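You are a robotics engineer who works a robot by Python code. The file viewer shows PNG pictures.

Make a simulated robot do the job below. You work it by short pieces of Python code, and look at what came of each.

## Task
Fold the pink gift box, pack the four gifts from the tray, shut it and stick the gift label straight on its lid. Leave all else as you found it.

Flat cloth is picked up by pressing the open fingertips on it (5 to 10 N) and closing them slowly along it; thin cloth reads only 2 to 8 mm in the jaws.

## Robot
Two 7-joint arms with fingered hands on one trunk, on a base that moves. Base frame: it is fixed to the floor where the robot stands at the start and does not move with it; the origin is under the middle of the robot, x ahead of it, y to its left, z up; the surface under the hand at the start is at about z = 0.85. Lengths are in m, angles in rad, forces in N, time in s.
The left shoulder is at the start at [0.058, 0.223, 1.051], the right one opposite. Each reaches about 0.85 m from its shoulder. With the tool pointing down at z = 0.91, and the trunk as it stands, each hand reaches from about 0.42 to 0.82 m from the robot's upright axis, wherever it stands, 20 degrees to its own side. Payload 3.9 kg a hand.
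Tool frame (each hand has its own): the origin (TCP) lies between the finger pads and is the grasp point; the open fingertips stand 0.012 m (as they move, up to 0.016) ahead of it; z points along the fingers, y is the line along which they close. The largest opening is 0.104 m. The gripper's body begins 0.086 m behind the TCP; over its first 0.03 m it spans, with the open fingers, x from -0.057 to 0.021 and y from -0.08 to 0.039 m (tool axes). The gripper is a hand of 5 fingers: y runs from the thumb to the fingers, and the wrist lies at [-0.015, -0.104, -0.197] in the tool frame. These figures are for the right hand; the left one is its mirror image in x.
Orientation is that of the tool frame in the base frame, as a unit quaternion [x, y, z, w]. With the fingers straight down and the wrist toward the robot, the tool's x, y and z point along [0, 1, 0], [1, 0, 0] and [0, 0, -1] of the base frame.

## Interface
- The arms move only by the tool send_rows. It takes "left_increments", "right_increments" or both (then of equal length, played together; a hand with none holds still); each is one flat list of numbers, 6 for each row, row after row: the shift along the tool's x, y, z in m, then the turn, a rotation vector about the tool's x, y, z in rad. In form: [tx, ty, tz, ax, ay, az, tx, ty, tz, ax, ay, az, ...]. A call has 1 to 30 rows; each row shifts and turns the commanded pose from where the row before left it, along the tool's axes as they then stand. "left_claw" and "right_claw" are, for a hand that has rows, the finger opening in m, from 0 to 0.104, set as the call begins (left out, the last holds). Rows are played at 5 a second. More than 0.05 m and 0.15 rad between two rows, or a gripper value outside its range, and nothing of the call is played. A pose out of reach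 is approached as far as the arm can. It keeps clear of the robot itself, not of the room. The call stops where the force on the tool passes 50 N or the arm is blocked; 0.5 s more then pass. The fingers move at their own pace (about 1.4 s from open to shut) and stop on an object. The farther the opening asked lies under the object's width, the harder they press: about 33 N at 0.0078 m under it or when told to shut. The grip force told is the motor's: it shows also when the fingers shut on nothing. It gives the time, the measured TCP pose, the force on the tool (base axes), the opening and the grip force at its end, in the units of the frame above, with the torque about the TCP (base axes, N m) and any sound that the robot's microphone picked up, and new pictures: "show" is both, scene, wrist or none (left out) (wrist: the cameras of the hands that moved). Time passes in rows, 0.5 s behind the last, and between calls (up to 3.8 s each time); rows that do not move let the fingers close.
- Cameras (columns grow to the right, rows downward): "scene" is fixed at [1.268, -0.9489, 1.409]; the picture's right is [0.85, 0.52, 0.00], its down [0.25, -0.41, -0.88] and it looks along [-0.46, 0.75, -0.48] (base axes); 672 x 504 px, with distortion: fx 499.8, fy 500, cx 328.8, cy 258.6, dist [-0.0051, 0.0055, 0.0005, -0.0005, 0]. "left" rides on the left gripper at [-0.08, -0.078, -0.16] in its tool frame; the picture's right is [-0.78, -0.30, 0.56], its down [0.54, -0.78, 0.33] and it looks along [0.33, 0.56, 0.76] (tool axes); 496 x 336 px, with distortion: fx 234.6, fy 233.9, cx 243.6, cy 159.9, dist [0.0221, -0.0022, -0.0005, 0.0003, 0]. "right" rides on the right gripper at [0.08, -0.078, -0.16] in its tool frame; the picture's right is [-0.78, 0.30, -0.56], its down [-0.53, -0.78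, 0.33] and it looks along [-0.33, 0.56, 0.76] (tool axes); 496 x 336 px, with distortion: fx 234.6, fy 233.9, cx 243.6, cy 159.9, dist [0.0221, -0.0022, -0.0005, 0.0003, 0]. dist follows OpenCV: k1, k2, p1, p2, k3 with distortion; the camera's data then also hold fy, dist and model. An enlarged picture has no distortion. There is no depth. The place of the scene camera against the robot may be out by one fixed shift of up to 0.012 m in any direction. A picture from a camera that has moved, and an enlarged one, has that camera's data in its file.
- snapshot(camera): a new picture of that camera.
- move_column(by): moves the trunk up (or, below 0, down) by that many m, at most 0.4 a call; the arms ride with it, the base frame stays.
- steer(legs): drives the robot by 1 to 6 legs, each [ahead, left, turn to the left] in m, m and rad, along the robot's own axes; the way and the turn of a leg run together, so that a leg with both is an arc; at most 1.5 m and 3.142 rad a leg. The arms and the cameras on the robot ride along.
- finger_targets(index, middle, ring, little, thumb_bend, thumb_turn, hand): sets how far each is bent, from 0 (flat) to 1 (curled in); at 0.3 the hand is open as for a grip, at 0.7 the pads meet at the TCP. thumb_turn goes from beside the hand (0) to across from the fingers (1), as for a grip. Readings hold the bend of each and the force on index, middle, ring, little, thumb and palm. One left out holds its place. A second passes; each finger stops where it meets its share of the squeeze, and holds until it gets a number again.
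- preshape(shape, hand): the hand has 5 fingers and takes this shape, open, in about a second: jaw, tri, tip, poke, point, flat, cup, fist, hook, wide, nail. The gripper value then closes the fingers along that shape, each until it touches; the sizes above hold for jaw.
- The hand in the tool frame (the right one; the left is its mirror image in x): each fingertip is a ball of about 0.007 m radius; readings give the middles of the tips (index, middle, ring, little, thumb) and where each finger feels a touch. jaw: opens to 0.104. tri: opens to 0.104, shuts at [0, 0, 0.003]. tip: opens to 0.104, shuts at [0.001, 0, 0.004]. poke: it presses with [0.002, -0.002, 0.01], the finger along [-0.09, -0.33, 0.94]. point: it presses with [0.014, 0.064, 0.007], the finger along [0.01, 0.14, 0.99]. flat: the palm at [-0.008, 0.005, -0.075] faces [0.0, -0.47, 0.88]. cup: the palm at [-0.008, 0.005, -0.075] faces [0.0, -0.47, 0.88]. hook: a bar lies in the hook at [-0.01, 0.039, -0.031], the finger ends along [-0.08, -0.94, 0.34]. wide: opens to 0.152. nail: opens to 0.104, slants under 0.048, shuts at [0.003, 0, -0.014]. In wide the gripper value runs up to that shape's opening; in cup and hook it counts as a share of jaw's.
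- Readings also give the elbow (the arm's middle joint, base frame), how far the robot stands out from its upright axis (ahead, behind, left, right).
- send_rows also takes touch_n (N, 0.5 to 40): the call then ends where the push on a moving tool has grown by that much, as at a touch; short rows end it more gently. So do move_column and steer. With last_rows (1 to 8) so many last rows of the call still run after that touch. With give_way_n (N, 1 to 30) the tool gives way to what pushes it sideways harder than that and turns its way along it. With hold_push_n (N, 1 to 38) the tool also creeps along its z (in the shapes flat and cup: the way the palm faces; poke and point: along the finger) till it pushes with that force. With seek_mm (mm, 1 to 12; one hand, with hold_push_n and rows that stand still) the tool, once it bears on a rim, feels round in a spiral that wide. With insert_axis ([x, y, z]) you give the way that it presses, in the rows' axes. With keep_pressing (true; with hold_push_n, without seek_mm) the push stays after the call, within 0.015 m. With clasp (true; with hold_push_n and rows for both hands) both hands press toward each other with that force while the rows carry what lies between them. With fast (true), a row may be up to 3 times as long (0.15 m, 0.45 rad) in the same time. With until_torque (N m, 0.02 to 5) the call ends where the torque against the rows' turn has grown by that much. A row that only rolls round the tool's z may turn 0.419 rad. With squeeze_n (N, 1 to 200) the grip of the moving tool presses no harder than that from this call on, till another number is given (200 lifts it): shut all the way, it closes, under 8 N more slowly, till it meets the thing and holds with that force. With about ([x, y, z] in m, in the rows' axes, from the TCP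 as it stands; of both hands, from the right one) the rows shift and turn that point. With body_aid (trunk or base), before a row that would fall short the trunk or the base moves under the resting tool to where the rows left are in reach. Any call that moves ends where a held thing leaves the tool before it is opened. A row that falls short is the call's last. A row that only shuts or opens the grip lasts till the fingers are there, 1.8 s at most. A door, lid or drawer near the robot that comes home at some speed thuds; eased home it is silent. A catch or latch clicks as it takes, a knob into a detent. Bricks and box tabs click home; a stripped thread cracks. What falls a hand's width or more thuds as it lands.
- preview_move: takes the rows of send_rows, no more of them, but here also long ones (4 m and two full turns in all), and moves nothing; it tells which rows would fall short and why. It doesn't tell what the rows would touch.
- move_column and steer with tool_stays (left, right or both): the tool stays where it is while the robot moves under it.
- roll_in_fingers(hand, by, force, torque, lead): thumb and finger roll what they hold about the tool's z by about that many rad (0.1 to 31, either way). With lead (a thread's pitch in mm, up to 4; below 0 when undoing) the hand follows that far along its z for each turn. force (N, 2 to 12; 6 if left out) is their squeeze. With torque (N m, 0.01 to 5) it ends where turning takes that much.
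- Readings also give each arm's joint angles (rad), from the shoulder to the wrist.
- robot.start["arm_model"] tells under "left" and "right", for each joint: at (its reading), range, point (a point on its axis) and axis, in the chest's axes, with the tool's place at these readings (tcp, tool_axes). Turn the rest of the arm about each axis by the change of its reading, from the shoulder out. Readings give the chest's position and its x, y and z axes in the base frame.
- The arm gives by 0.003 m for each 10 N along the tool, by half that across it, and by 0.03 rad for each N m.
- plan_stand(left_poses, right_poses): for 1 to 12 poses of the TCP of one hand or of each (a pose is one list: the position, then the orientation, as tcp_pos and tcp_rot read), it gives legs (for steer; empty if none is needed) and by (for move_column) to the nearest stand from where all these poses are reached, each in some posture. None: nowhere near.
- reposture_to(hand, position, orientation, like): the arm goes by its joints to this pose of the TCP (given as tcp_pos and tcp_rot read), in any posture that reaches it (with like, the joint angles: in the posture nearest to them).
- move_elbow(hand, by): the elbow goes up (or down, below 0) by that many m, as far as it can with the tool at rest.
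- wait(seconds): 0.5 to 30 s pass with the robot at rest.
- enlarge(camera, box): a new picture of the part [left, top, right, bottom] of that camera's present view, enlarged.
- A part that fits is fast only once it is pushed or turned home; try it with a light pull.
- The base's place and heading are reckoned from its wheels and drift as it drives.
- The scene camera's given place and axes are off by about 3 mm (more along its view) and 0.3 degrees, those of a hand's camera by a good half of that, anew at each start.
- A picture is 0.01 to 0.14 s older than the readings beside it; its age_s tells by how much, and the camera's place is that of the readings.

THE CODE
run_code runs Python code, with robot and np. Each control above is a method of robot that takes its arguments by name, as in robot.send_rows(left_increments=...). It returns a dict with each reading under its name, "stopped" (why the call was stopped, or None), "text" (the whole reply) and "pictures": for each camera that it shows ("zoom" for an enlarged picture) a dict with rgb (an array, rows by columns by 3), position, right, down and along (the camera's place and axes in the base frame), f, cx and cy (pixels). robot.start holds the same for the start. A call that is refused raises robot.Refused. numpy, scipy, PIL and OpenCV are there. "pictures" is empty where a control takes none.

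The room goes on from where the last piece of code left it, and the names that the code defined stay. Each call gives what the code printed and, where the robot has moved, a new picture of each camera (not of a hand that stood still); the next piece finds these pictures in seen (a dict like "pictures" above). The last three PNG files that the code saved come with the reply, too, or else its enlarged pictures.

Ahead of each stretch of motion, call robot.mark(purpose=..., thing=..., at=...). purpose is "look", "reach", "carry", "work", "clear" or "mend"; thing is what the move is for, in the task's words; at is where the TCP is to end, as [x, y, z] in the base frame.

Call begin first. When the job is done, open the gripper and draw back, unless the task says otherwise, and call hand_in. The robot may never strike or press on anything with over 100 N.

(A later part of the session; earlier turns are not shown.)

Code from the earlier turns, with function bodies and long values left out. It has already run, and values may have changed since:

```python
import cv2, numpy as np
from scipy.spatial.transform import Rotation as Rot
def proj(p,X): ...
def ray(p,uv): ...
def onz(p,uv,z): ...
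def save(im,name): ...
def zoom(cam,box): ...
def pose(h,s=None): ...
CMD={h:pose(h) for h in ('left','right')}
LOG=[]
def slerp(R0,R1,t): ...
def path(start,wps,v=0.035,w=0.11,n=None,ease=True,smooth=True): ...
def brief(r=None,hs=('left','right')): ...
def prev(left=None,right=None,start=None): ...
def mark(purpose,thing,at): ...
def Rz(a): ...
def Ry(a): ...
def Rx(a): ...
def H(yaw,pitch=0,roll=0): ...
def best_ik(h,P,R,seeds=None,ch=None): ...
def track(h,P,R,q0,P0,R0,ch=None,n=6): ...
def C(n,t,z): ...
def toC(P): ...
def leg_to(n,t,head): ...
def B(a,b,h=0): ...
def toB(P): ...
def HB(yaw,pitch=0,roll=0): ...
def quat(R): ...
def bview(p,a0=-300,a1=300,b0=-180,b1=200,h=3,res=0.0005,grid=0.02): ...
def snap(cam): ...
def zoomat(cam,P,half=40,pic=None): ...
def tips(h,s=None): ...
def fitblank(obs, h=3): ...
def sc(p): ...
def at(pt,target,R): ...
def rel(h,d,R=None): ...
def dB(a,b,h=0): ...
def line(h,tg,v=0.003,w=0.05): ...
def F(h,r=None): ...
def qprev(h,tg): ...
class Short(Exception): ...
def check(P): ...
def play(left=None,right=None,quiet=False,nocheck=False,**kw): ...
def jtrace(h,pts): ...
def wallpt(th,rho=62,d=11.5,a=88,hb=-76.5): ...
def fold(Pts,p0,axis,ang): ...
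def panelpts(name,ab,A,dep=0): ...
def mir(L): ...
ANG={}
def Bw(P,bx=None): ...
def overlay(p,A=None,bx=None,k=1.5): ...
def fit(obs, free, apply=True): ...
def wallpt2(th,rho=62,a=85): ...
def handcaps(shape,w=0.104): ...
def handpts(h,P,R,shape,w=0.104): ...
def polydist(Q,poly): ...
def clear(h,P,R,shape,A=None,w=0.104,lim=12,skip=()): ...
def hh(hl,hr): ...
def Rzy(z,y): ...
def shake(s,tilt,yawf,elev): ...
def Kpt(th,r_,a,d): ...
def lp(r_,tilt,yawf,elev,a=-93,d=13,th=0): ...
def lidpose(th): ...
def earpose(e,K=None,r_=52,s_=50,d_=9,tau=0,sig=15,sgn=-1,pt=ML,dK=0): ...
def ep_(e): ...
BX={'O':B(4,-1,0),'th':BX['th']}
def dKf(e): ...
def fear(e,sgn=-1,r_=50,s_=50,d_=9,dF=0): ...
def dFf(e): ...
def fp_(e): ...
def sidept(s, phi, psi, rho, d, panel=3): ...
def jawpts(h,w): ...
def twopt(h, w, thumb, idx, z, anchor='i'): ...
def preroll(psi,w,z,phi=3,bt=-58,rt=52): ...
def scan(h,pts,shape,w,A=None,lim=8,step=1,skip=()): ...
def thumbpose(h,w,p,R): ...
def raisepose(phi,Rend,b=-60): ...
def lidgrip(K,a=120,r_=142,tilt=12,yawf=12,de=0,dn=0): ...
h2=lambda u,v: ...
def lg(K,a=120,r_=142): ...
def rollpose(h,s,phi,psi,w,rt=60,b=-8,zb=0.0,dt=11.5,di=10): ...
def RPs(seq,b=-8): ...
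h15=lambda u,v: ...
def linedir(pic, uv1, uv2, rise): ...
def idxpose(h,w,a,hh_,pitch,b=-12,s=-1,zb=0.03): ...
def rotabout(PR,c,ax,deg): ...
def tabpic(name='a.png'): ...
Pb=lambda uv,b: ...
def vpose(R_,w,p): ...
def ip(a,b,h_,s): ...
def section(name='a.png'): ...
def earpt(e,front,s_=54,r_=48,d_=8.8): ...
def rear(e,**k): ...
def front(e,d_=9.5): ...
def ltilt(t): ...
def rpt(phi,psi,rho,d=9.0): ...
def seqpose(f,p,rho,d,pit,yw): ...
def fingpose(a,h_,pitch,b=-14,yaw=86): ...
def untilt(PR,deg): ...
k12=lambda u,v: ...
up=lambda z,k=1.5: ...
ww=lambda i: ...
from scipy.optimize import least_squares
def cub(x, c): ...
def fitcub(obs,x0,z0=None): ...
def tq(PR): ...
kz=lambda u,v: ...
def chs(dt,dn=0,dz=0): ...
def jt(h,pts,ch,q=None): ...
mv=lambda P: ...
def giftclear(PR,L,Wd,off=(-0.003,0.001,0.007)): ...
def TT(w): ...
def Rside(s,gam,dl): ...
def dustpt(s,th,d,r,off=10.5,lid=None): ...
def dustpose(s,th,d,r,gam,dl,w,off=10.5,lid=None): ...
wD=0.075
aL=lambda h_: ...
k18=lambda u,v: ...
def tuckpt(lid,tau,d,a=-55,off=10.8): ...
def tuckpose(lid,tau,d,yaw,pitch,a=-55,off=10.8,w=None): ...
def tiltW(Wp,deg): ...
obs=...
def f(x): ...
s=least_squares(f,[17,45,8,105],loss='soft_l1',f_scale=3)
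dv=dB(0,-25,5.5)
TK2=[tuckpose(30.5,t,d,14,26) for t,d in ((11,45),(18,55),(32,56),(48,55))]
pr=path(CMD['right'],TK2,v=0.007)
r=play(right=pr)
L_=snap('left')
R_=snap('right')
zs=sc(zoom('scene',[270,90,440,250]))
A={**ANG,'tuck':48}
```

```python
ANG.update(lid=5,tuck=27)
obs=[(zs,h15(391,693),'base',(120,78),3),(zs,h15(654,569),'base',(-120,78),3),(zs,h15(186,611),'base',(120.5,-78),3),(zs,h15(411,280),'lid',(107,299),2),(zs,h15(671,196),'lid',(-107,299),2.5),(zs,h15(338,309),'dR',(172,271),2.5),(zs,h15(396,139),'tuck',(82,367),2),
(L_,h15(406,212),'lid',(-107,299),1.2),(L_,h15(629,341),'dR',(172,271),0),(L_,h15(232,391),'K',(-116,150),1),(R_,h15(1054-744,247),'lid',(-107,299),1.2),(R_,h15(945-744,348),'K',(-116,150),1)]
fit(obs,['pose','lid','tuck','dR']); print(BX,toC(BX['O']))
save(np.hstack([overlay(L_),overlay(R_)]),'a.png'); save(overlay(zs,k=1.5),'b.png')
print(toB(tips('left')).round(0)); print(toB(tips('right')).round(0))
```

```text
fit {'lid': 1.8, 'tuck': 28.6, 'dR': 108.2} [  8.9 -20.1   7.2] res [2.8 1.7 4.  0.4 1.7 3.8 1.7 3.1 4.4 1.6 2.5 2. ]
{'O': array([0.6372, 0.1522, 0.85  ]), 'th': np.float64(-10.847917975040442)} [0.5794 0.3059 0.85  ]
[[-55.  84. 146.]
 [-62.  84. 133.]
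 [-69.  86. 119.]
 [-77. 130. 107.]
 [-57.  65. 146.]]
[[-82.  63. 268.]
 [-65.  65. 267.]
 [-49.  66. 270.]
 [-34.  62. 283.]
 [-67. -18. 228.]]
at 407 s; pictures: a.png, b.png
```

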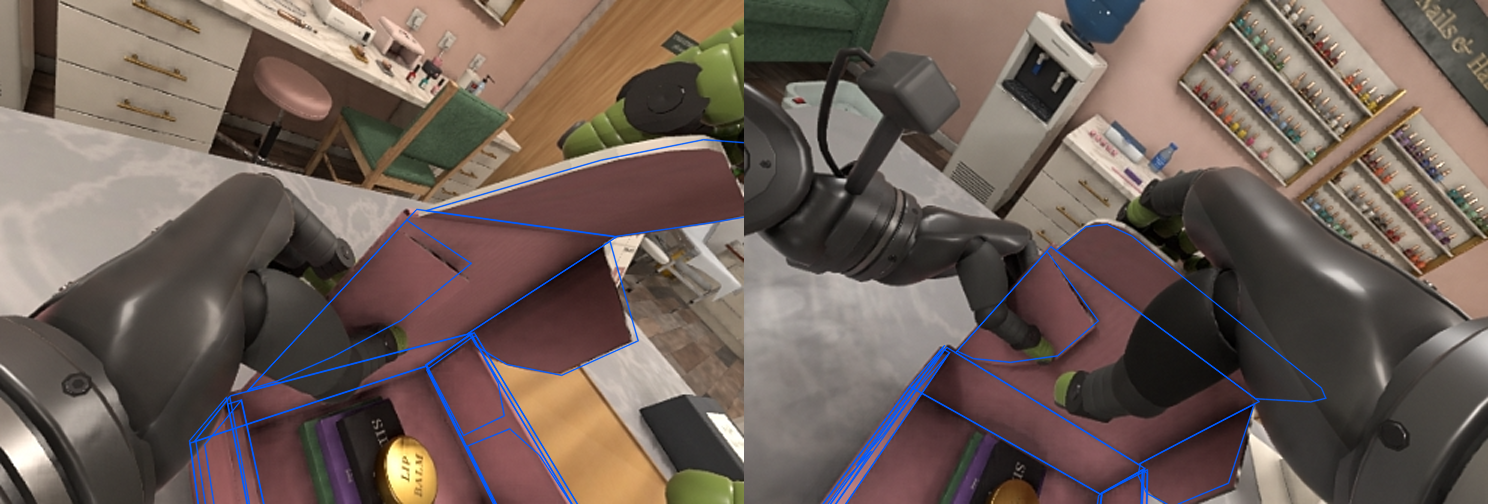

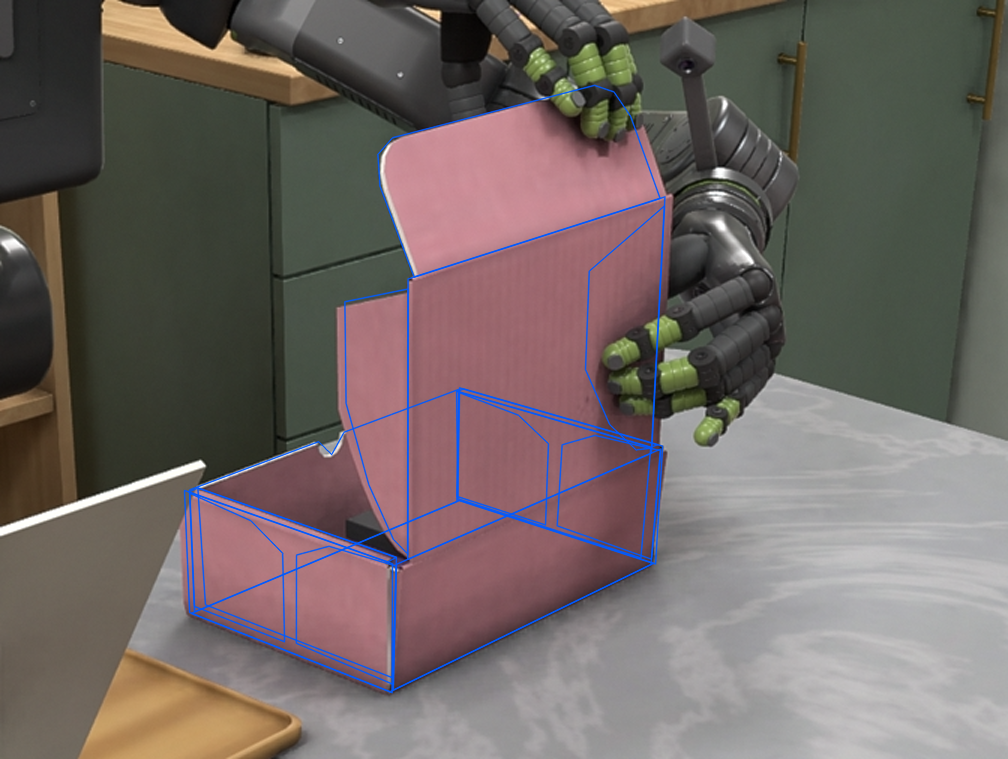

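```python
wL=0.05; I50=np.array([-0.0063,0.0322,0.004]); RrL=HB(-86,36)
ridge=lambda a_,h_,b_=-14:at(I50,B(a_,b_,h_),RrL)
l0=CMD['left']
P1=dustpose(-1,150,46,72,2,20,wL,lid=5); P2=dustpose(-1,122,49,76,6,22,wL,lid=11); P3=dustpose(-1,96,50,80,8,24,wL,lid=17,off=13)
hovL=ridge(-122,99)
P4=(B(-165,36,135),slerp(P3[1],RrL,0.35)); P5=(B(-165,0,108),slerp(P3[1],RrL,0.82))
pl=[l0]+path(l0,[P1,P2,P3],n=6,ease=False)+path(P3,[P4,P5,hovL],v=0.03,w=0.14)
Af=lambda i:{'lid':min(22,2+2.5*i),'dL':max(105,179-11*i)}
print(len(pl),check({'left':pl})); scan('left',pl,'jaw',wL,A=Af,lim=12)
r0=CMD['right']; Rtk=HB(8,26)
hovR=at(TT(wD),B(-50,48,308),Rtk)
pr=path(r0,[(r0[0]+dB(2,-10,55),r0[1]),at(TT(wD),B(-58,0,308),Rtk),hovR],n=9)
print(check({'right':pr})); scan('right',pr,'jaw',wD,A=Af,lim=12)
pr2=pr+[pr[-1]]*20
print([hh((*a_,'jaw',wL),(*b_,'jaw',wD))[0] for a_,b_ in zip(pl,pr2)])
for ld,tu in ((45,30),(70,35),(88,40),(86,85),(63,106),(75,100),(89,88)): print(ld,tu,clear('left',*ridge(-119.5,83),'jaw',{'lid':ld,'tuck':tu,'dL':100},wL,lim=12,skip=('L1','L2','L3','eFL','eKL')))
```

```text
21 None
0 [-57.  88. 142.] [ 1.06  0.53 -0.85  1.28  1.74 -0.66  0.57  0.  ] lid/t0:10 dL/t0:7 dL/t2:9
1 [-62.  85. 145.] [ 1.05  0.57 -0.87  1.36  1.64 -0.6   0.71  0.01] dL/t2:0 dL/t0:10 dL/t1:11
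2 [-70.  80. 147.] [ 1.03  0.62 -0.89  1.45  1.51 -0.54  0.88  0.01] dL/t2:-5 dL/t1:9
3 [-79.  72. 147.] [ 1.01  0.66 -0.88  1.54  1.36 -0.52  1.06  0.01] dL/t2:-6 dL/t1:11
4 [-90.  57. 146.] [ 0.96  0.71 -0.85  1.64  1.19 -0.54  1.22  0.01] lid/r2:7 lid/m2:11 dL/t2:1 dL/r2:11
5 [-105.   47.  144.] [ 0.92  0.76 -0.83  1.71  1.12 -0.56  1.3   0.  ] lid/m2:3 lid/r2:6 lid/i2:7 dL/m2:5 dL/r2:6 dL/t2:8 dL/i2:10
6 [-122.   40.  141.] [ 0.9   0.81 -0.81  1.76  1.09 -0.57  1.33  0.  ] lid/i2:9 dL/i2:10
7 [-127.   40.  141.] [ 0.91  0.82 -0.83  1.74  1.16 -0.54  1.23  0.  ] 
8 [-139.   40.  140.] [ 0.9   0.84 -0.81  1.7   1.39 -0.5   0.91  0.02] 
9 [-151.   38.  139.] [ 0.85  0.83 -0.72  1.64  1.61 -0.55  0.54  0.02] 
10 [-160.   37.  137.] [ 0.81  0.79 -0.63  1.58  1.75 -0.64  0.24  0.01] 
11 [-165.   36.  135.] [ 0.79  0.75 -0.55  1.52  1.83 -0.74  0.01  0.01] 
12 [-166.   34.  133.] [ 0.79  0.7  -0.49  1.47  1.87 -0.84 -0.18  0.01] 
13 [-167.   29.  129.] [ 0.78  0.66 -0.44  1.43  1.89 -0.94 -0.35  0.  ] 
14 [-167.   22.  125.] [ 0.78  0.63 -0.4   1.4   1.9  -1.03 -0.49  0.  ] 
15 [-167.   14.  120.] [ 0.78  0.61 -0.37  1.38  1.9  -1.12 -0.63  0.  ] 
16 [-166.    7.  115.] [ 0.79  0.59 -0.35  1.37  1.89 -1.2  -0.75  0.  ] 
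17 [-165.   -0.  108.] [ 0.8   0.57 -0.35  1.35  1.89 -1.27 -0.88  0.  ] 
18 [-161.   -5.   99.] [ 0.81  0.56 -0.36  1.33  1.89 -1.32 -1.    0.  ] 
19 [-154.   -8.   88.] [ 0.83  0.54 -0.4   1.32  1.88 -1.35 -1.12  0.  ] 
20 [-151.  -10.   83.] [ 0.83  0.54 -0.42  1.31  1.89 -1.36 -1.16  0.  ] L2/i2:12
None
0 [-71.  20. 260.] [ 1.87  0.25 -1.54  1.7   0.74 -1.34  1.39  0.  ] tuck/i2:0 tuck/m2:2 tuck/r2:4 tuck/l2:4 tuck/i1:6 tuck/m1:8 tuck/r1:10
1 [-70.  15. 278.] [ 1.92  0.26 -1.54  1.7   0.79 -1.35  1.38  0.  ] 
2 [-69.  13. 296.] [ 1.96  0.26 -1.54  1.68  0.84 -1.34  1.36  0.  ] 
3 [-69.  14. 311.] [ 2.    0.25 -1.54  1.66  0.88 -1.33  1.34  0.  ] 
4 [-66.  28. 326.] [ 2.01  0.25 -1.53  1.59  0.91 -1.29  1.28  0.  ] 
5 [-62.  45. 331.] [ 2.01  0.24 -1.53  1.52  0.92 -1.25  1.22  0.  ] 
6 [-59.  62. 331.] [ 1.99  0.23 -1.53  1.45  0.92 -1.21  1.18  0.  ] 
7 [-57.  80. 331.] [ 1.98  0.21 -1.52  1.38  0.92 -1.17  1.13  0.  ] 
8 [-56.  87. 331.] [ 1.97  0.21 -1.52  1.35  0.92 -1.16  1.11  0.  ] 
[82, 87, 98, 102, 113, 132, 147, 150, 163, 170, 171, 169, 165, 161, 159, 158, 160, 164, 170, 167, 167]
45 30 
70 35 lid/m1:10 lid/m2:11 lid/i1:12 dL/i2:8 dL/m2:8 dL/i1:8 dL/m1:8 dL/r2:9 dL/r1:12
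88 40 lid/i2:4 lid/m2:6 lid/r2:10 dL/i2:3 dL/m2:4 dL/r2:9
86 85 lid/i2:5 lid/m2:6 lid/r2:9 dL/i2:3 dL/m2:4 dL/r2:8
63 106 dL/m2:9 dL/i2:9 dL/m1:10 dL/i1:10 dL/r2:11 dL/r1:11
75 100 lid/i1:8 lid/m1:9 lid/m2:9 lid/i2:10 lid/r2:11 dL/i2:6 dL/m2:6 dL/i1:7 dL/m1:8 dL/r2:9
89 88 lid/i2:4 lid/m2:6 lid/r2:10 dL/i2:3 dL/m2:5 dL/r2:9
at 407 s; pictures: scene
```

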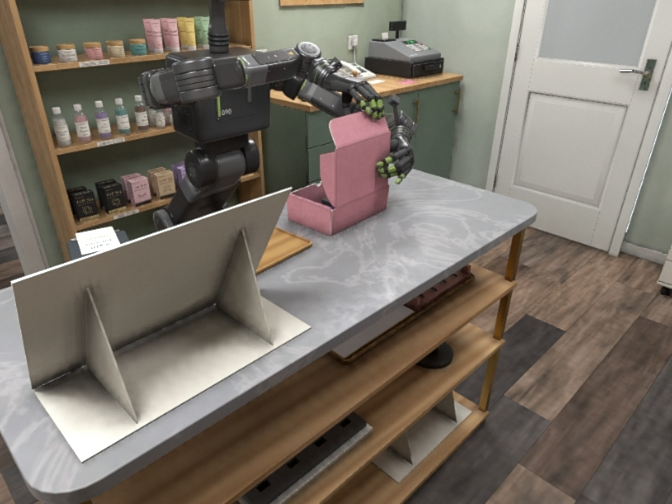

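```python
wL=0.06; IW=np.array([-0.0063,0.037,0.004]); RrL=HB(-86,35)
ridge=lambda a_,h_,b_=-14:at(IW,B(a_,b_,h_),RrL)
P1=dustpose(-1,150,46,72,2,20,wL,lid=4); P2=dustpose(-1,122,49,76,5,22,wL,lid=9); P3=dustpose(-1,96,50,80,7,24,wL,lid=13,off=16)
hovL=ridge(-130,103)
P4=(B(-172,40,136),slerp(P3[1],RrL,0.35)); P5=(B(-174,2,110),slerp(P3[1],RrL,0.82))
pl=[l0,l0]+path(l0,[P1,P2,P3],n=6,ease=False)+path(P3,[P4,P5,hovL],v=0.03,w=0.14)
mark('mend','gift box: hold it by its left wall, thumb back behind the tuck flap',hovL[0])
r=play(left=pl,right=pr,left_claw=wL)
print(toB(tips('left')).round(0)); print(toB(tips('right')).round(0))
ANG.update(lid=20,dL=106)
L_=snap('left'); R_=snap('right'); zs=sc(zoom('scene',[270,90,440,250]))
save(np.hstack([overlay(L_),overlay(R_)]),'a.png'); save(overlay(zs,k=1.5),'b.png')
```

```text
t 412.0 stopped: None
  left [0.6578 0.3139 0.9348] err [-0.3 -0.2 -0.3] rot 0.007 F [0.3, 1.0, 0.1] T [0.02, 0.01, -0.03] w 0.0592 ff [0.0, 0.0, 0.0, 0.0, 0.0, 0.1] q [0.913, 0.672, -0.611, 1.328, 2.053, -1.267, -1.19]
  right [0.7344 0.1919 1.1811] err [1.1 1.6 0.5] rot 0.012 F [0.5, -0.2, -0.2] T [-0.04, -0.02, -0.01] w 0.0752 ff [0.0, 0.0, 0.0, 0.0, 0.0, 0.1] q [1.946, 0.199, -1.463, 1.349, 0.904, -1.196, 1.073]
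  text: ["left joints allow a turn about the tool's z of: [1.92, -3.84]", "right joints allow a turn about the tool's z of: [1.396, -1.571]", 'stops so far: 1, the hardest at 51 N']
[[-130.  -14.  102.]
 [-131.    3.  102.]
 [-133.   19.  105.]
 [-139.   34.  117.]
 [-192.  -11.   60.]]
[[-70. 128. 346.]
 [-51. 131. 347.]
 [-36. 133. 350.]
 [-21. 129. 363.]
 [-52.  48. 308.]]
at 412 s; pictures: scene, right, left, a.png, b.png
```

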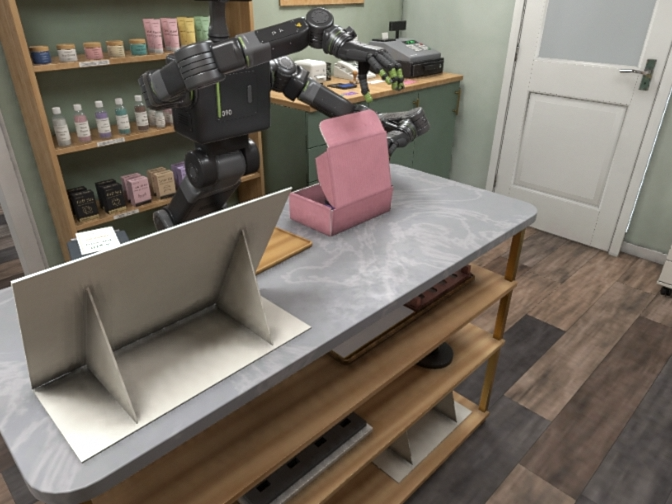

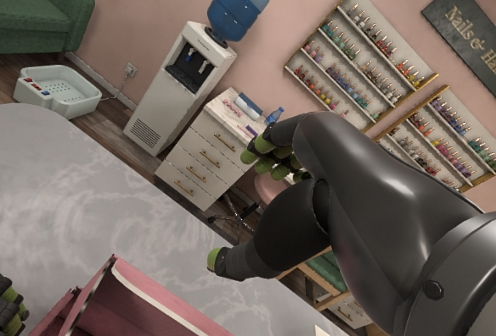

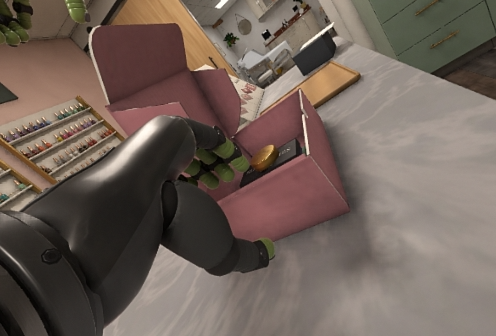

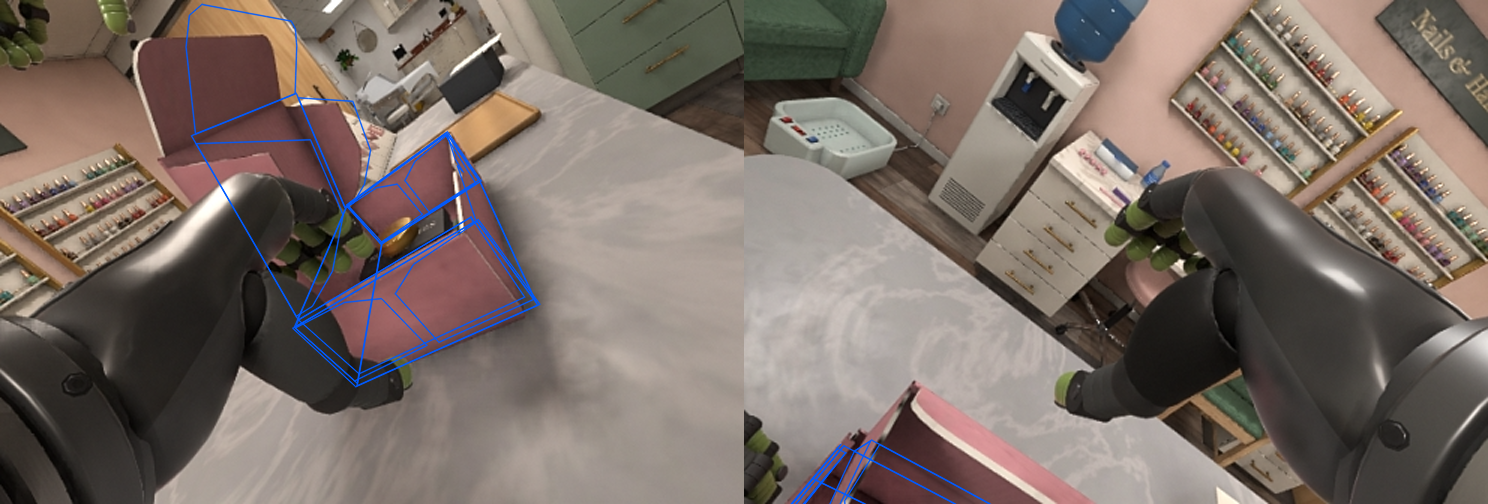

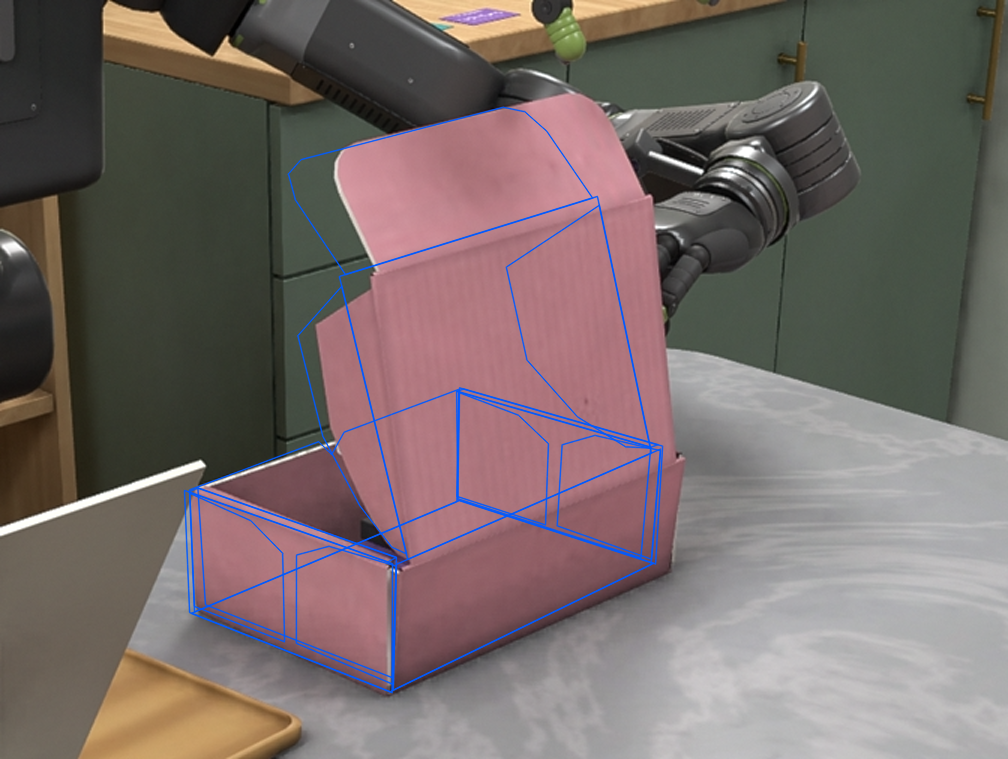

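```python
obs=[(zs,h15(391,693),'base',(120,78),3),(zs,h15(671,573),'base',(-120,78),3),(zs,h15(684,457),'K',(-116,150),2.5),(zs,h15(371,276),'lid',(107,299),2),(zs,h15(651,196),'lid',(-107,299),2.5),(zs,h15(316,325),'dR',(172,271),2.5),(zs,h15(345,149),'tuck',(82,367),2),
(L_,h15(160,160),'lid',(-107,299),1.2),(L_,h15(268,153),'dL',(-172,271),2.5),(L_,h15(523,316),'base',(-120.5,-78),3),(L_,h15(462,226),'F',(-116,-151),1.5),(L_,h15(449,134),'F',(116,-151),1.5),(R_,h15(914-744,383),'lid',(-107,299),1.2),(R_,h15(850-744,434),'K',(-116,150),1)]
fit(obs,['pose','lid','tuck','dR','dL']); print(BX,toC(BX['O']))
zl=zoom('left',[190,110,360,240]); save(np.vstack([up(zl,1.5),overlay(zl,k=1.5)]),'a.png')
print(toB(tips('left')).round(0)); print(toB(tips('right')).round(0),toB(zl['position']))
```

```text
fit {'lid': 12.3, 'tuck': 31.9, 'dR': 105.8, 'dL': 98.5} [-2.8  6.3 -2.3] res [3.2 0.4 3.8 1.9 3.7 2.7 1.4 2.7 1.8 4.8 3.  3.1 0.6 3.7]
{'O': array([0.6439, 0.1537, 0.85  ]), 'th': np.float64(-13.099813921855949)} [0.5854 0.309  0.85  ]
[[-126.  -25.  102.]
 [-128.   -8.  102.]
 [-131.    8.  105.]
 [-138.   22.  117.]
 [-189.  -25.   60.]]
[[-72. 119. 346.]
 [-53. 123. 347.]
 [-38. 125. 350.]
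 [-23. 122. 363.]
 [-51.  40. 308.]] [-302.4824 -119.7749  172.7   ]
at 412 s; pictures: a.png
```

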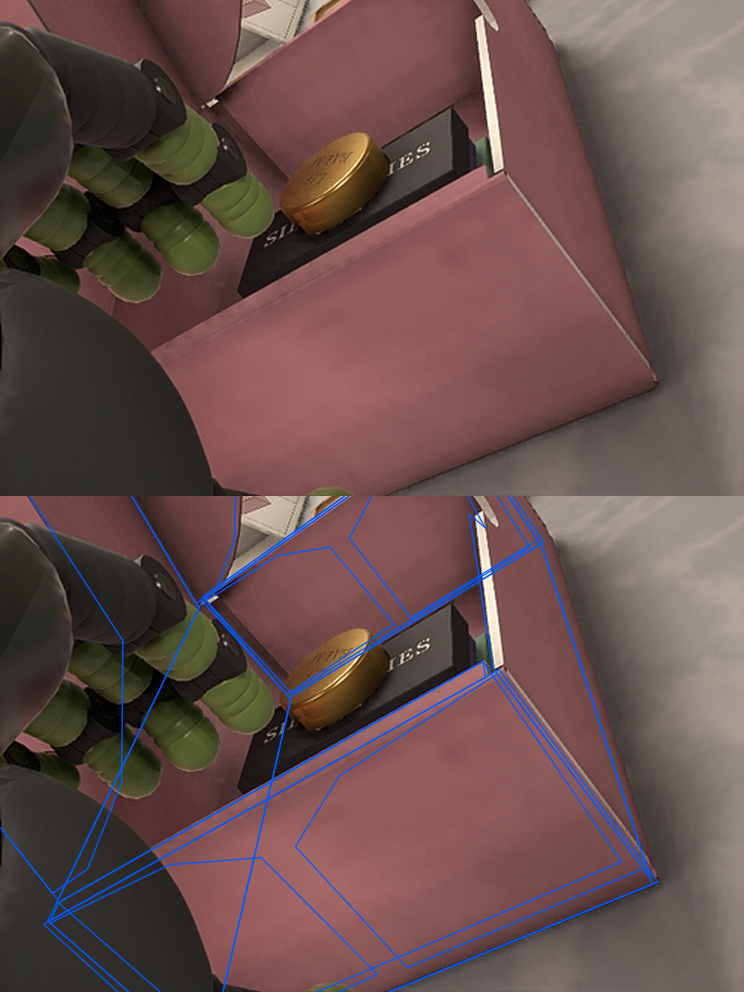

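```python
zr=zoom('right',[0,250,128,336]); im=overlay(zr,k=1.5)
for p in tips('left')[:4]:
    u=(proj(zr,p)[0]+.5)*1.5-.5; cv2.circle(im,(int(u[0]),int(u[1])),3,(255,0,0),-1)
im2=up(zl,1.5).copy()
for p in tips('left')[:4]:
    u=(proj(zl,p)[0]+.5)*1.5-.5; cv2.circle(im2,(int(u[0]),int(u[1])),3,(255,0,0),-1)
save(np.vstack([np.hstack([up(zr,1.5),im]),np.hstack([im2,im2*0])]),'a.png'); print(toB(zr['position']))
for uv in ((505,176),(160,366)): print('outer top edge',toB(onz(zl,h15(*uv),0.85+0.0755)).round(1))
for uv in ((490,166),(153,350)): print('inner top edge',toB(onz(zl,h15(*uv),0.85+0.077)).round(1))
for uv in ((656,383),(400,484)): print('bottom edge',toB(onz(zl,h15(*uv),0.8505)).round(1))
```

```text
[-110.3511  -72.7038  440.7   ]
outer top edge [[-117.4  -78.5   75.5]]
outer top edge [[-116.6   31.5   75.5]]
inner top edge [[-112.2  -75.9   77. ]]
inner top edge [[-108.6   35.6   77. ]]
bottom edge [[-114.8  -77.2    0.5]]
bottom edge [[-113.2    2.     0.5]]
at 412 s; pictures: a.png
```

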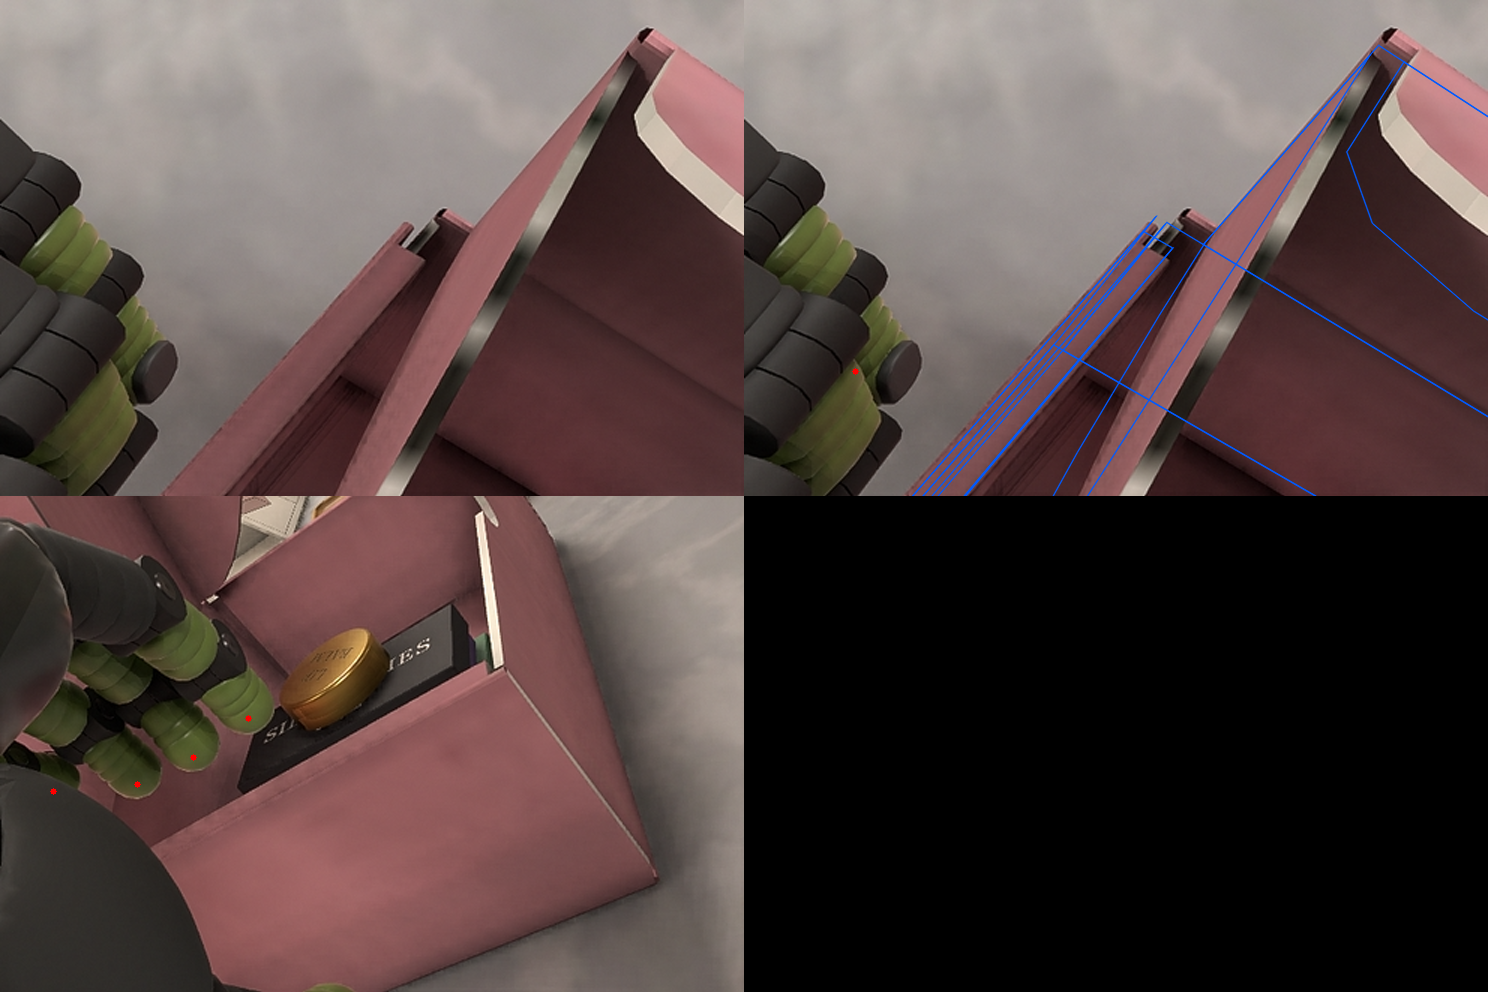

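```python
RrL=HB(-91,36)
l0=CMD['left']
pl=path(l0,[ridge(-121,92,-12),ridge(-120.5,83,-11)],n=4,ease=False)+[ridge(-121,78,-11),ridge(-122,73,-11),ridge(-123,68,-11)]
cz=[(12.3,32,52,14,17,24),(22,34,57,15,18,11),(34,36,58,16,21,10.8),(45,40,57,17,25,10.8),(52,55,55,18,31,10.8),(56,75,53,18,37,10.8),(58,92,51,18,42,10.8),(60,107,50,18,45,10.8),(70,104,44,18,45,10.8)]
CZ=[tuckpose(ld,t,d,y_,p_,a=-45,off=o) for ld,t,d,y_,p_,o in cz]
for s_,p in zip(cz,CZ): print(s_,toB(p[0]+p[1]@TT(wD)).round(0),panelpts('tuck',(0,367),{**ANG,'lid':s_[0],'tuck':s_[1]},2.5)[0,1:].round(0),clear('right',*p,'jaw',{'lid':s_[0],'tuck':s_[1]},wD,lim=12),hh((*pl[-4],'jaw',wL),(*p,'jaw',wD)))
allp=path(CMD['right'],CZ,v=0.02); print(check({'right':allp,'left':pl})); print(jtrace('right',allp)[::3].round(2))
```

```text
(12.3, 32, 52, 14, 17, 24) [-45.  33. 277.] [  6. 274.]  (155, 'l0', 't2')
(22, 34, 57, 15, 18, 11) [-45. -14. 258.] [-28. 258.] tuck/t2:1 tuck/t1:10 (145, 'i0', 't2')
(34, 36, 58, 16, 21, 10.8) [-45. -52. 233.] [-64. 229.] tuck/t2:0 (130, 'l0', 'i2')
(45, 40, 57, 17, 25, 10.8) [-45. -80. 202.] [-91. 195.] tuck/t2:0 (114, 'm0', 'i2')
(52, 55, 55, 18, 31, 10.8) [-45. -92. 167.] [-103.  155.] tuck/t2:0 (92, 'i0', 'i2')
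(56, 75, 53, 18, 37, 10.8) [-45. -91. 138.] [-97. 122.] tuck/t2:0 (77, 'i0', 'i2')
(58, 92, 51, 18, 42, 10.8) [-45. -82. 121.] [-83. 102.] tuck/t2:0 (70, 'i0', 'i2')
(60, 107, 50, 18, 45, 10.8) [-45. -72. 109.] [-68.  89.] tuck/t2:-1 (65, 'i0', 'i2')
(70, 104, 44, 18, 45, 10.8) [-45. -77.  89.] [-72.  64.] F/t2:3 tuck/t2:-1 (56, 'i0', 'i2')
None
[[ 1.93  0.21 -1.46  1.35  0.92 -1.19  1.06  0.  ]
 [ 1.89  0.24 -1.46  1.42  1.02 -1.21  1.01  0.  ]
 [ 1.89  0.33 -1.51  1.73  0.91 -1.26  1.23  0.  ]
 [ 1.83  0.39 -1.58  1.99  0.67 -1.31  1.45  0.  ]
 [ 1.61  0.42 -1.69  2.13  0.15 -1.37  1.62  0.01]
 [ 1.38  0.44 -1.66  2.08 -0.17 -1.34  1.6   0.  ]]
at 412 s; pictures: scene
```

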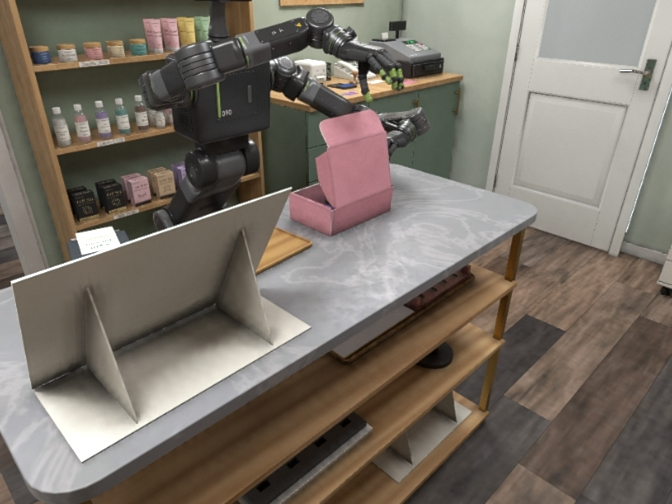

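```python
mark('reach','gift box: hold it down by its left wall',ridge(-120.5,83,-11)[0])
r=play(left=pl,right=path(CMD['right'],[CZ[0]],n=len(pl)))
print(toB(tips('left')).round(1),r['left_touch']); print(toB(tips('right')).round(0))
zl=zoom('left',[170,100,340,230]); zr=zoom('right',[0,200,200,336]); save(np.hstack([up(zl,1.5),overlay(zr,k=1.5)]),'a.png')
```

```text
t 414.7 stopped: None
  left [0.6741 0.3046 0.9105] err [-0.9 -1.2 11. ] rot 0.035 F [-0.8, 0.8, 17.0] T [-0.71, 0.05, -0.06] w 0.0618 ff [3.9, 13.7, 0.0, 0.0, 0.0, 0.0] q [1.002, 0.543, -0.654, 1.007, 2.121, -1.443, -1.431]
  right [0.7282 0.1919 1.1426] err [-0.5  1.1 -0.9] rot 0.008 F [-0.2, 0.1, -0.5] T [0.01, -0.02, -0.02] w 0.0752 ff [0.1, 0.0, 0.0, 0.0, 0.0, 0.0] q [1.897, 0.187, -1.442, 1.279, 1.045, -1.201, 0.92]
  text: ["left joints allow a turn about the tool's z of: [0.873, -4.538]", "right joints allow a turn about the tool's z of: [1.222, -1.396]", 'stops so far: 1, the hardest at 51 N']
[[-122.4  -11.5   79.8]
 [-119.8    5.    82.4]
 [-123.2   21.6   82.5]
 [-128.6   36.8   94.9]
 [-182.1   -3.1   34.1]] [[-0.0086, 0.0394, 0.0107], [0.0104, 0.0402, 0.0124], None, None, None]
[[-73. 114. 301.]
 [-55. 118. 302.]
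 [-40. 122. 305.]
 [-25. 122. 319.]
 [-46.  31. 276.]]
at 415 s; pictures: scene, right, left, a.png
```

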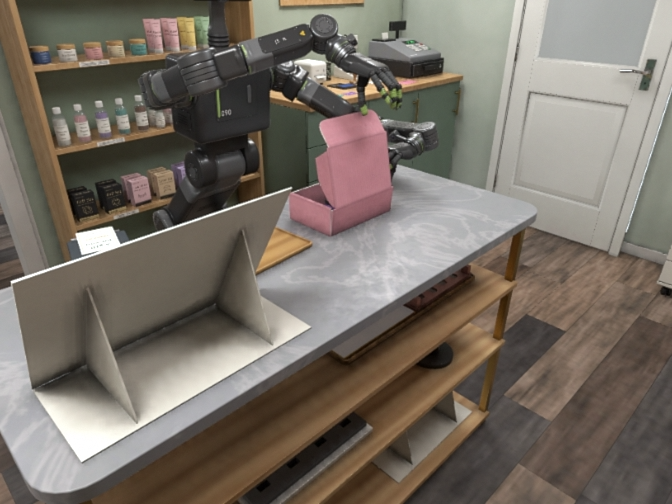

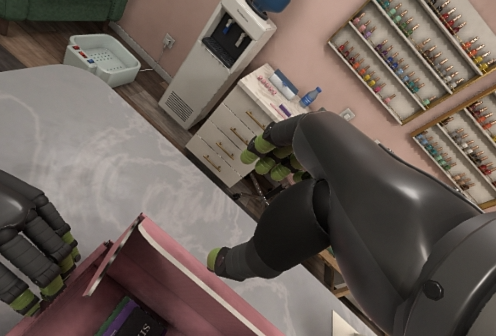

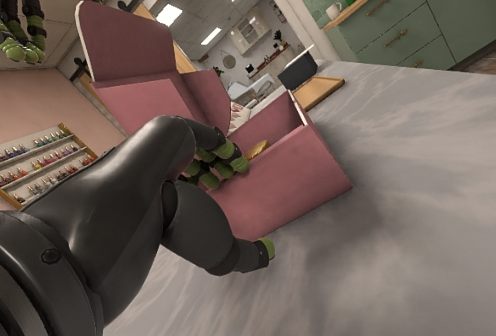

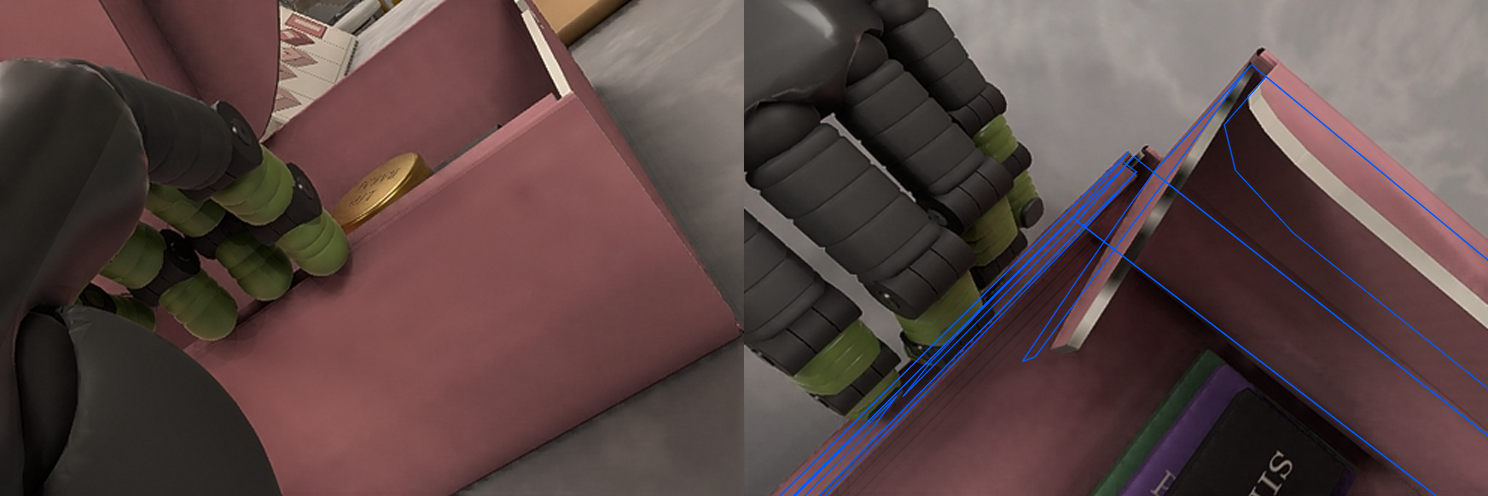

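```python
pr=path(CMD['right'],CZ[1:5],v=0.014)
pl=path(CMD['left'],[rel('left',dB(2.0,0,-4))],n=3)
mark('work','lid of the gift box: lower it and fold the tuck flap in',CZ[-1][0])
r=play(left=pl,right=pr)
print(toB(tips('left')).round(1)[:2]); print(toB(tips('right')).round(0),r['right_touch'])
A={**ANG,'lid':52,'tuck':55}
L_=snap('left'); R_=snap('right'); zs=sc(zoom('scene',[260,110,420,250]))
save(np.hstack([overlay(L_,A),overlay(R_,A)]),'a.png'); save(overlay(zs,A,k=1.5),'b.png')
```

```text
t 418.1 stopped: None
  left [0.6748 0.3015 0.9119] err [ 0.2 -2.4 16.4] rot 0.046 F [0.4, 0.4, 22.5] T [-0.83, 0.03, -0.01] w 0.0599 ff [1.1, 21.6, 0.0, 0.0, 0.0, 0.0] q [1.0, 0.541, -0.649, 1.011, 2.124, -1.438, -1.431]
  right [0.6006 0.2213 1.0439] err [-0.8 -0.4  0.9] rot 0.006 F [-0.2, 0.4, 1.6] T [0.03, 0.11, -0.03] w 0.0763 ff [0.1, 0.1, 0.0, 0.0, 1.6, 0.0] q [1.744, 0.405, -1.604, 2.075, 0.482, -1.34, 1.517]
  text: ["left joints allow a turn about the tool's z of: [0.873, -4.538]", "right joints allow a turn about the tool's z of: [1.745, -1.047]", 'stops so far: 1, the hardest at 51 N']
[[-120.6   -9.9   80.8]
 [-118.4    7.4   82.8]]
[[-75. -22. 213.]
 [-57. -16. 213.]
 [-42. -12. 216.]
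 [-26. -14. 229.]
 [-44. -94. 168.]] [None, None, None, None, [0.0027, -0.0504, 0.0113]]
at 418 s; pictures: scene, right, a.png, b.png
```

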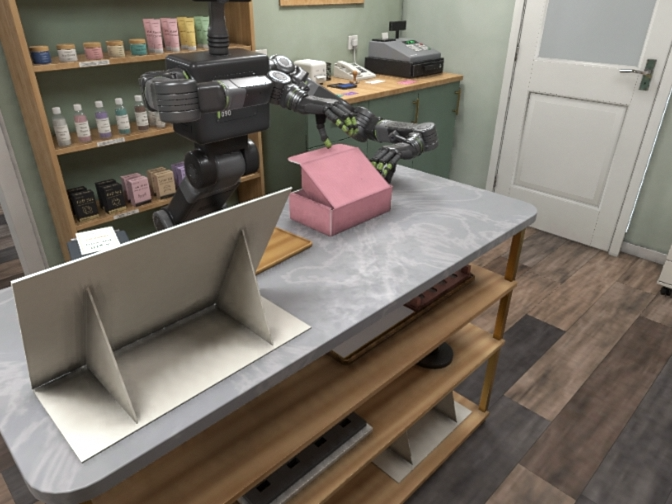

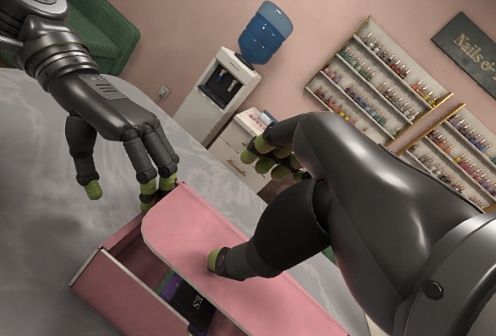

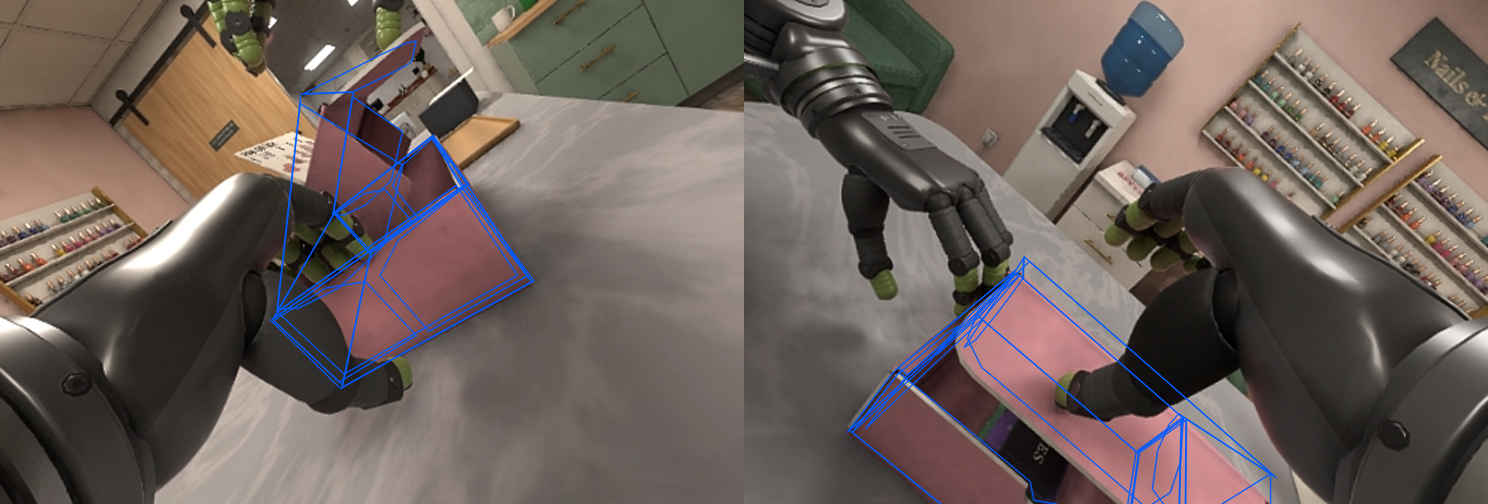

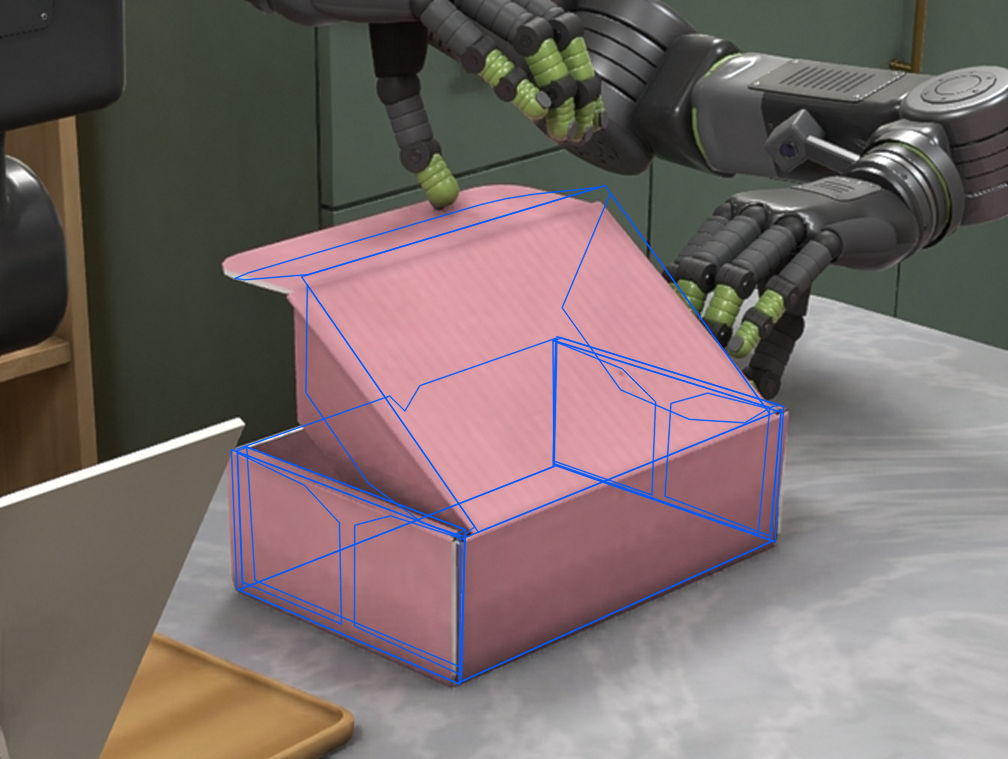

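```python
ANG.update(lid=57,tuck=36)
obs=[(zs,h15(289,296),'lid',(107,299),2),(zs,h15(601,201),'lid',(-107,299),2.5),(zs,h15(225,266),'tuck',(90,364),2),(zs,h15(298,421),'dR',(172,271),2.5),(zs,h15(457,686),'base',(120,78),3),(zs,h15(776,545),'base',(-120,78),3),
(L_,h15(320,110),'lid',(-107,299),1.2),(L_,h15(411,180),'dL',(-172,271),2.5),(L_,h15(530,281),'base',(-120.5,-78),3),(L_,h15(461,186),'F',(-116,-151),1.5),(R_,h15(1019-744,273),'lid',(-107,299),1.2),(R_,h15(895-744,373),'F',(-116,-151),1),(R_,h15(968-744,370),'tuck',(-82,367),1.2)]
fit(obs,['pose','lid','tuck','dR','dL'])
print(panelpts('tuck',[(0,299),(0,367)],ANG,2.5).round(1), toB(tips('right'))[4].round(1))
for l in LOG[-1:]: print(l['text'])
```

```text
fit {'lid': 57.4, 'tuck': 38.8, 'dR': 104.6, 'dL': 105.4} [ 1.   1.6 -0.6] res [1.6 2.1 0.5 0.9 3.  2.  3.7 1.1 4.2 1.5 4.7 3.2 3.4]
[[   0.   -45.1  162.5]
 [   0.  -112.9  156.9]] [-44.5 -96.  167.6]
t: 418.1
left_tcp_pos: [0.6748, 0.3015, 0.9119]
left_tcp_rot: [0.937, -0.118, -0.034, 0.328]
left_contact_force: [0.4, 0.4, 22.5]
left_wrist_torque: [-0.83, 0.03, -0.01]
left_grip_width: 0.0599
left_grasp_force: 0.0
left_shape: jaw
left_bend: [0.47, 0.46, 0.47, 0.47, 0.48, 0.99]
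left_finger forces: [1.1, 21.6, 0.0, 0.0, 0.0, 0.0]
left_fingertips: [[-0.0057, 0.0356, 0.0041], [0.0116, 0.0382, 0.0039], [0.0272, 0.037, 0.0013], [0.0424, 0.0401, -0.0119], [0.0008, -0.0386, 0.0034]]
left_touch: [[-0.006, 0.034, 0.0104], [0.0092, 0.0384, 0.0116], -, -, -]
left_joint angles: [1.0, 0.541, -0.649, 1.011, 2.124, -1.438, -1.431]
left_elbow: [0.453, 0.6026, 0.9795]
right_tcp_pos: [0.6006, 0.2213, 1.0439]
right_tcp_rot: [0.651, 0.711, 0.195, 0.179]
right_contact_force: [-0.2, 0.4, 1.6]
right_wrist_torque: [0.03, 0.11, -0.03]
right_grip_width: 0.0763
right_grasp_force: 0.0
right_shape: jaw
right_bend: [0.41, 0.41, 0.41, 0.42, 0.4, 0.99]
right_finger forces: [0.1, 0.1, 0.0, 0.0, 1.6, 0.0]
right_fingertips: [[0.0066, 0.0438, 0.004], [-0.0122, 0.0441, 0.0039], [-0.0275, 0.0452, 0.0008], [-0.0419, 0.0455, -0.0132], [0.0004, -0.0463, 0.0031]]
right_touch: [-, -, -, -, [0.0027, -0.0504, 0.0113]]
right_joint angles: [1.744, 0.405, -1.604, 2.075, 0.482, -1.34, 1.517]
right_elbow: [0.3484, -0.1044, 1.1717]
left joints allow a turn about the tool's z of: [0.873, -4.538]
right joints allow a turn about the tool's z of: [1.745, -1.047]
trunk travel left (down, up): [-0.258, 0.134]
robot x, y, heading: [0.1026, 0.2979, -0.242]
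stands out: [0.616, 0.392, 0.458, 0.391]
chest position: [0.0913, 0.3004, 1.1404]
chest axes: [[0.9685, -0.24, -0.0667], [0.2405, 0.9707, -0.0003], [0.0648, -0.0157, 0.9978]]
stops so far: 1, the hardest at 51 N
at 418 s; pictures: none, as the robot has not moved
```

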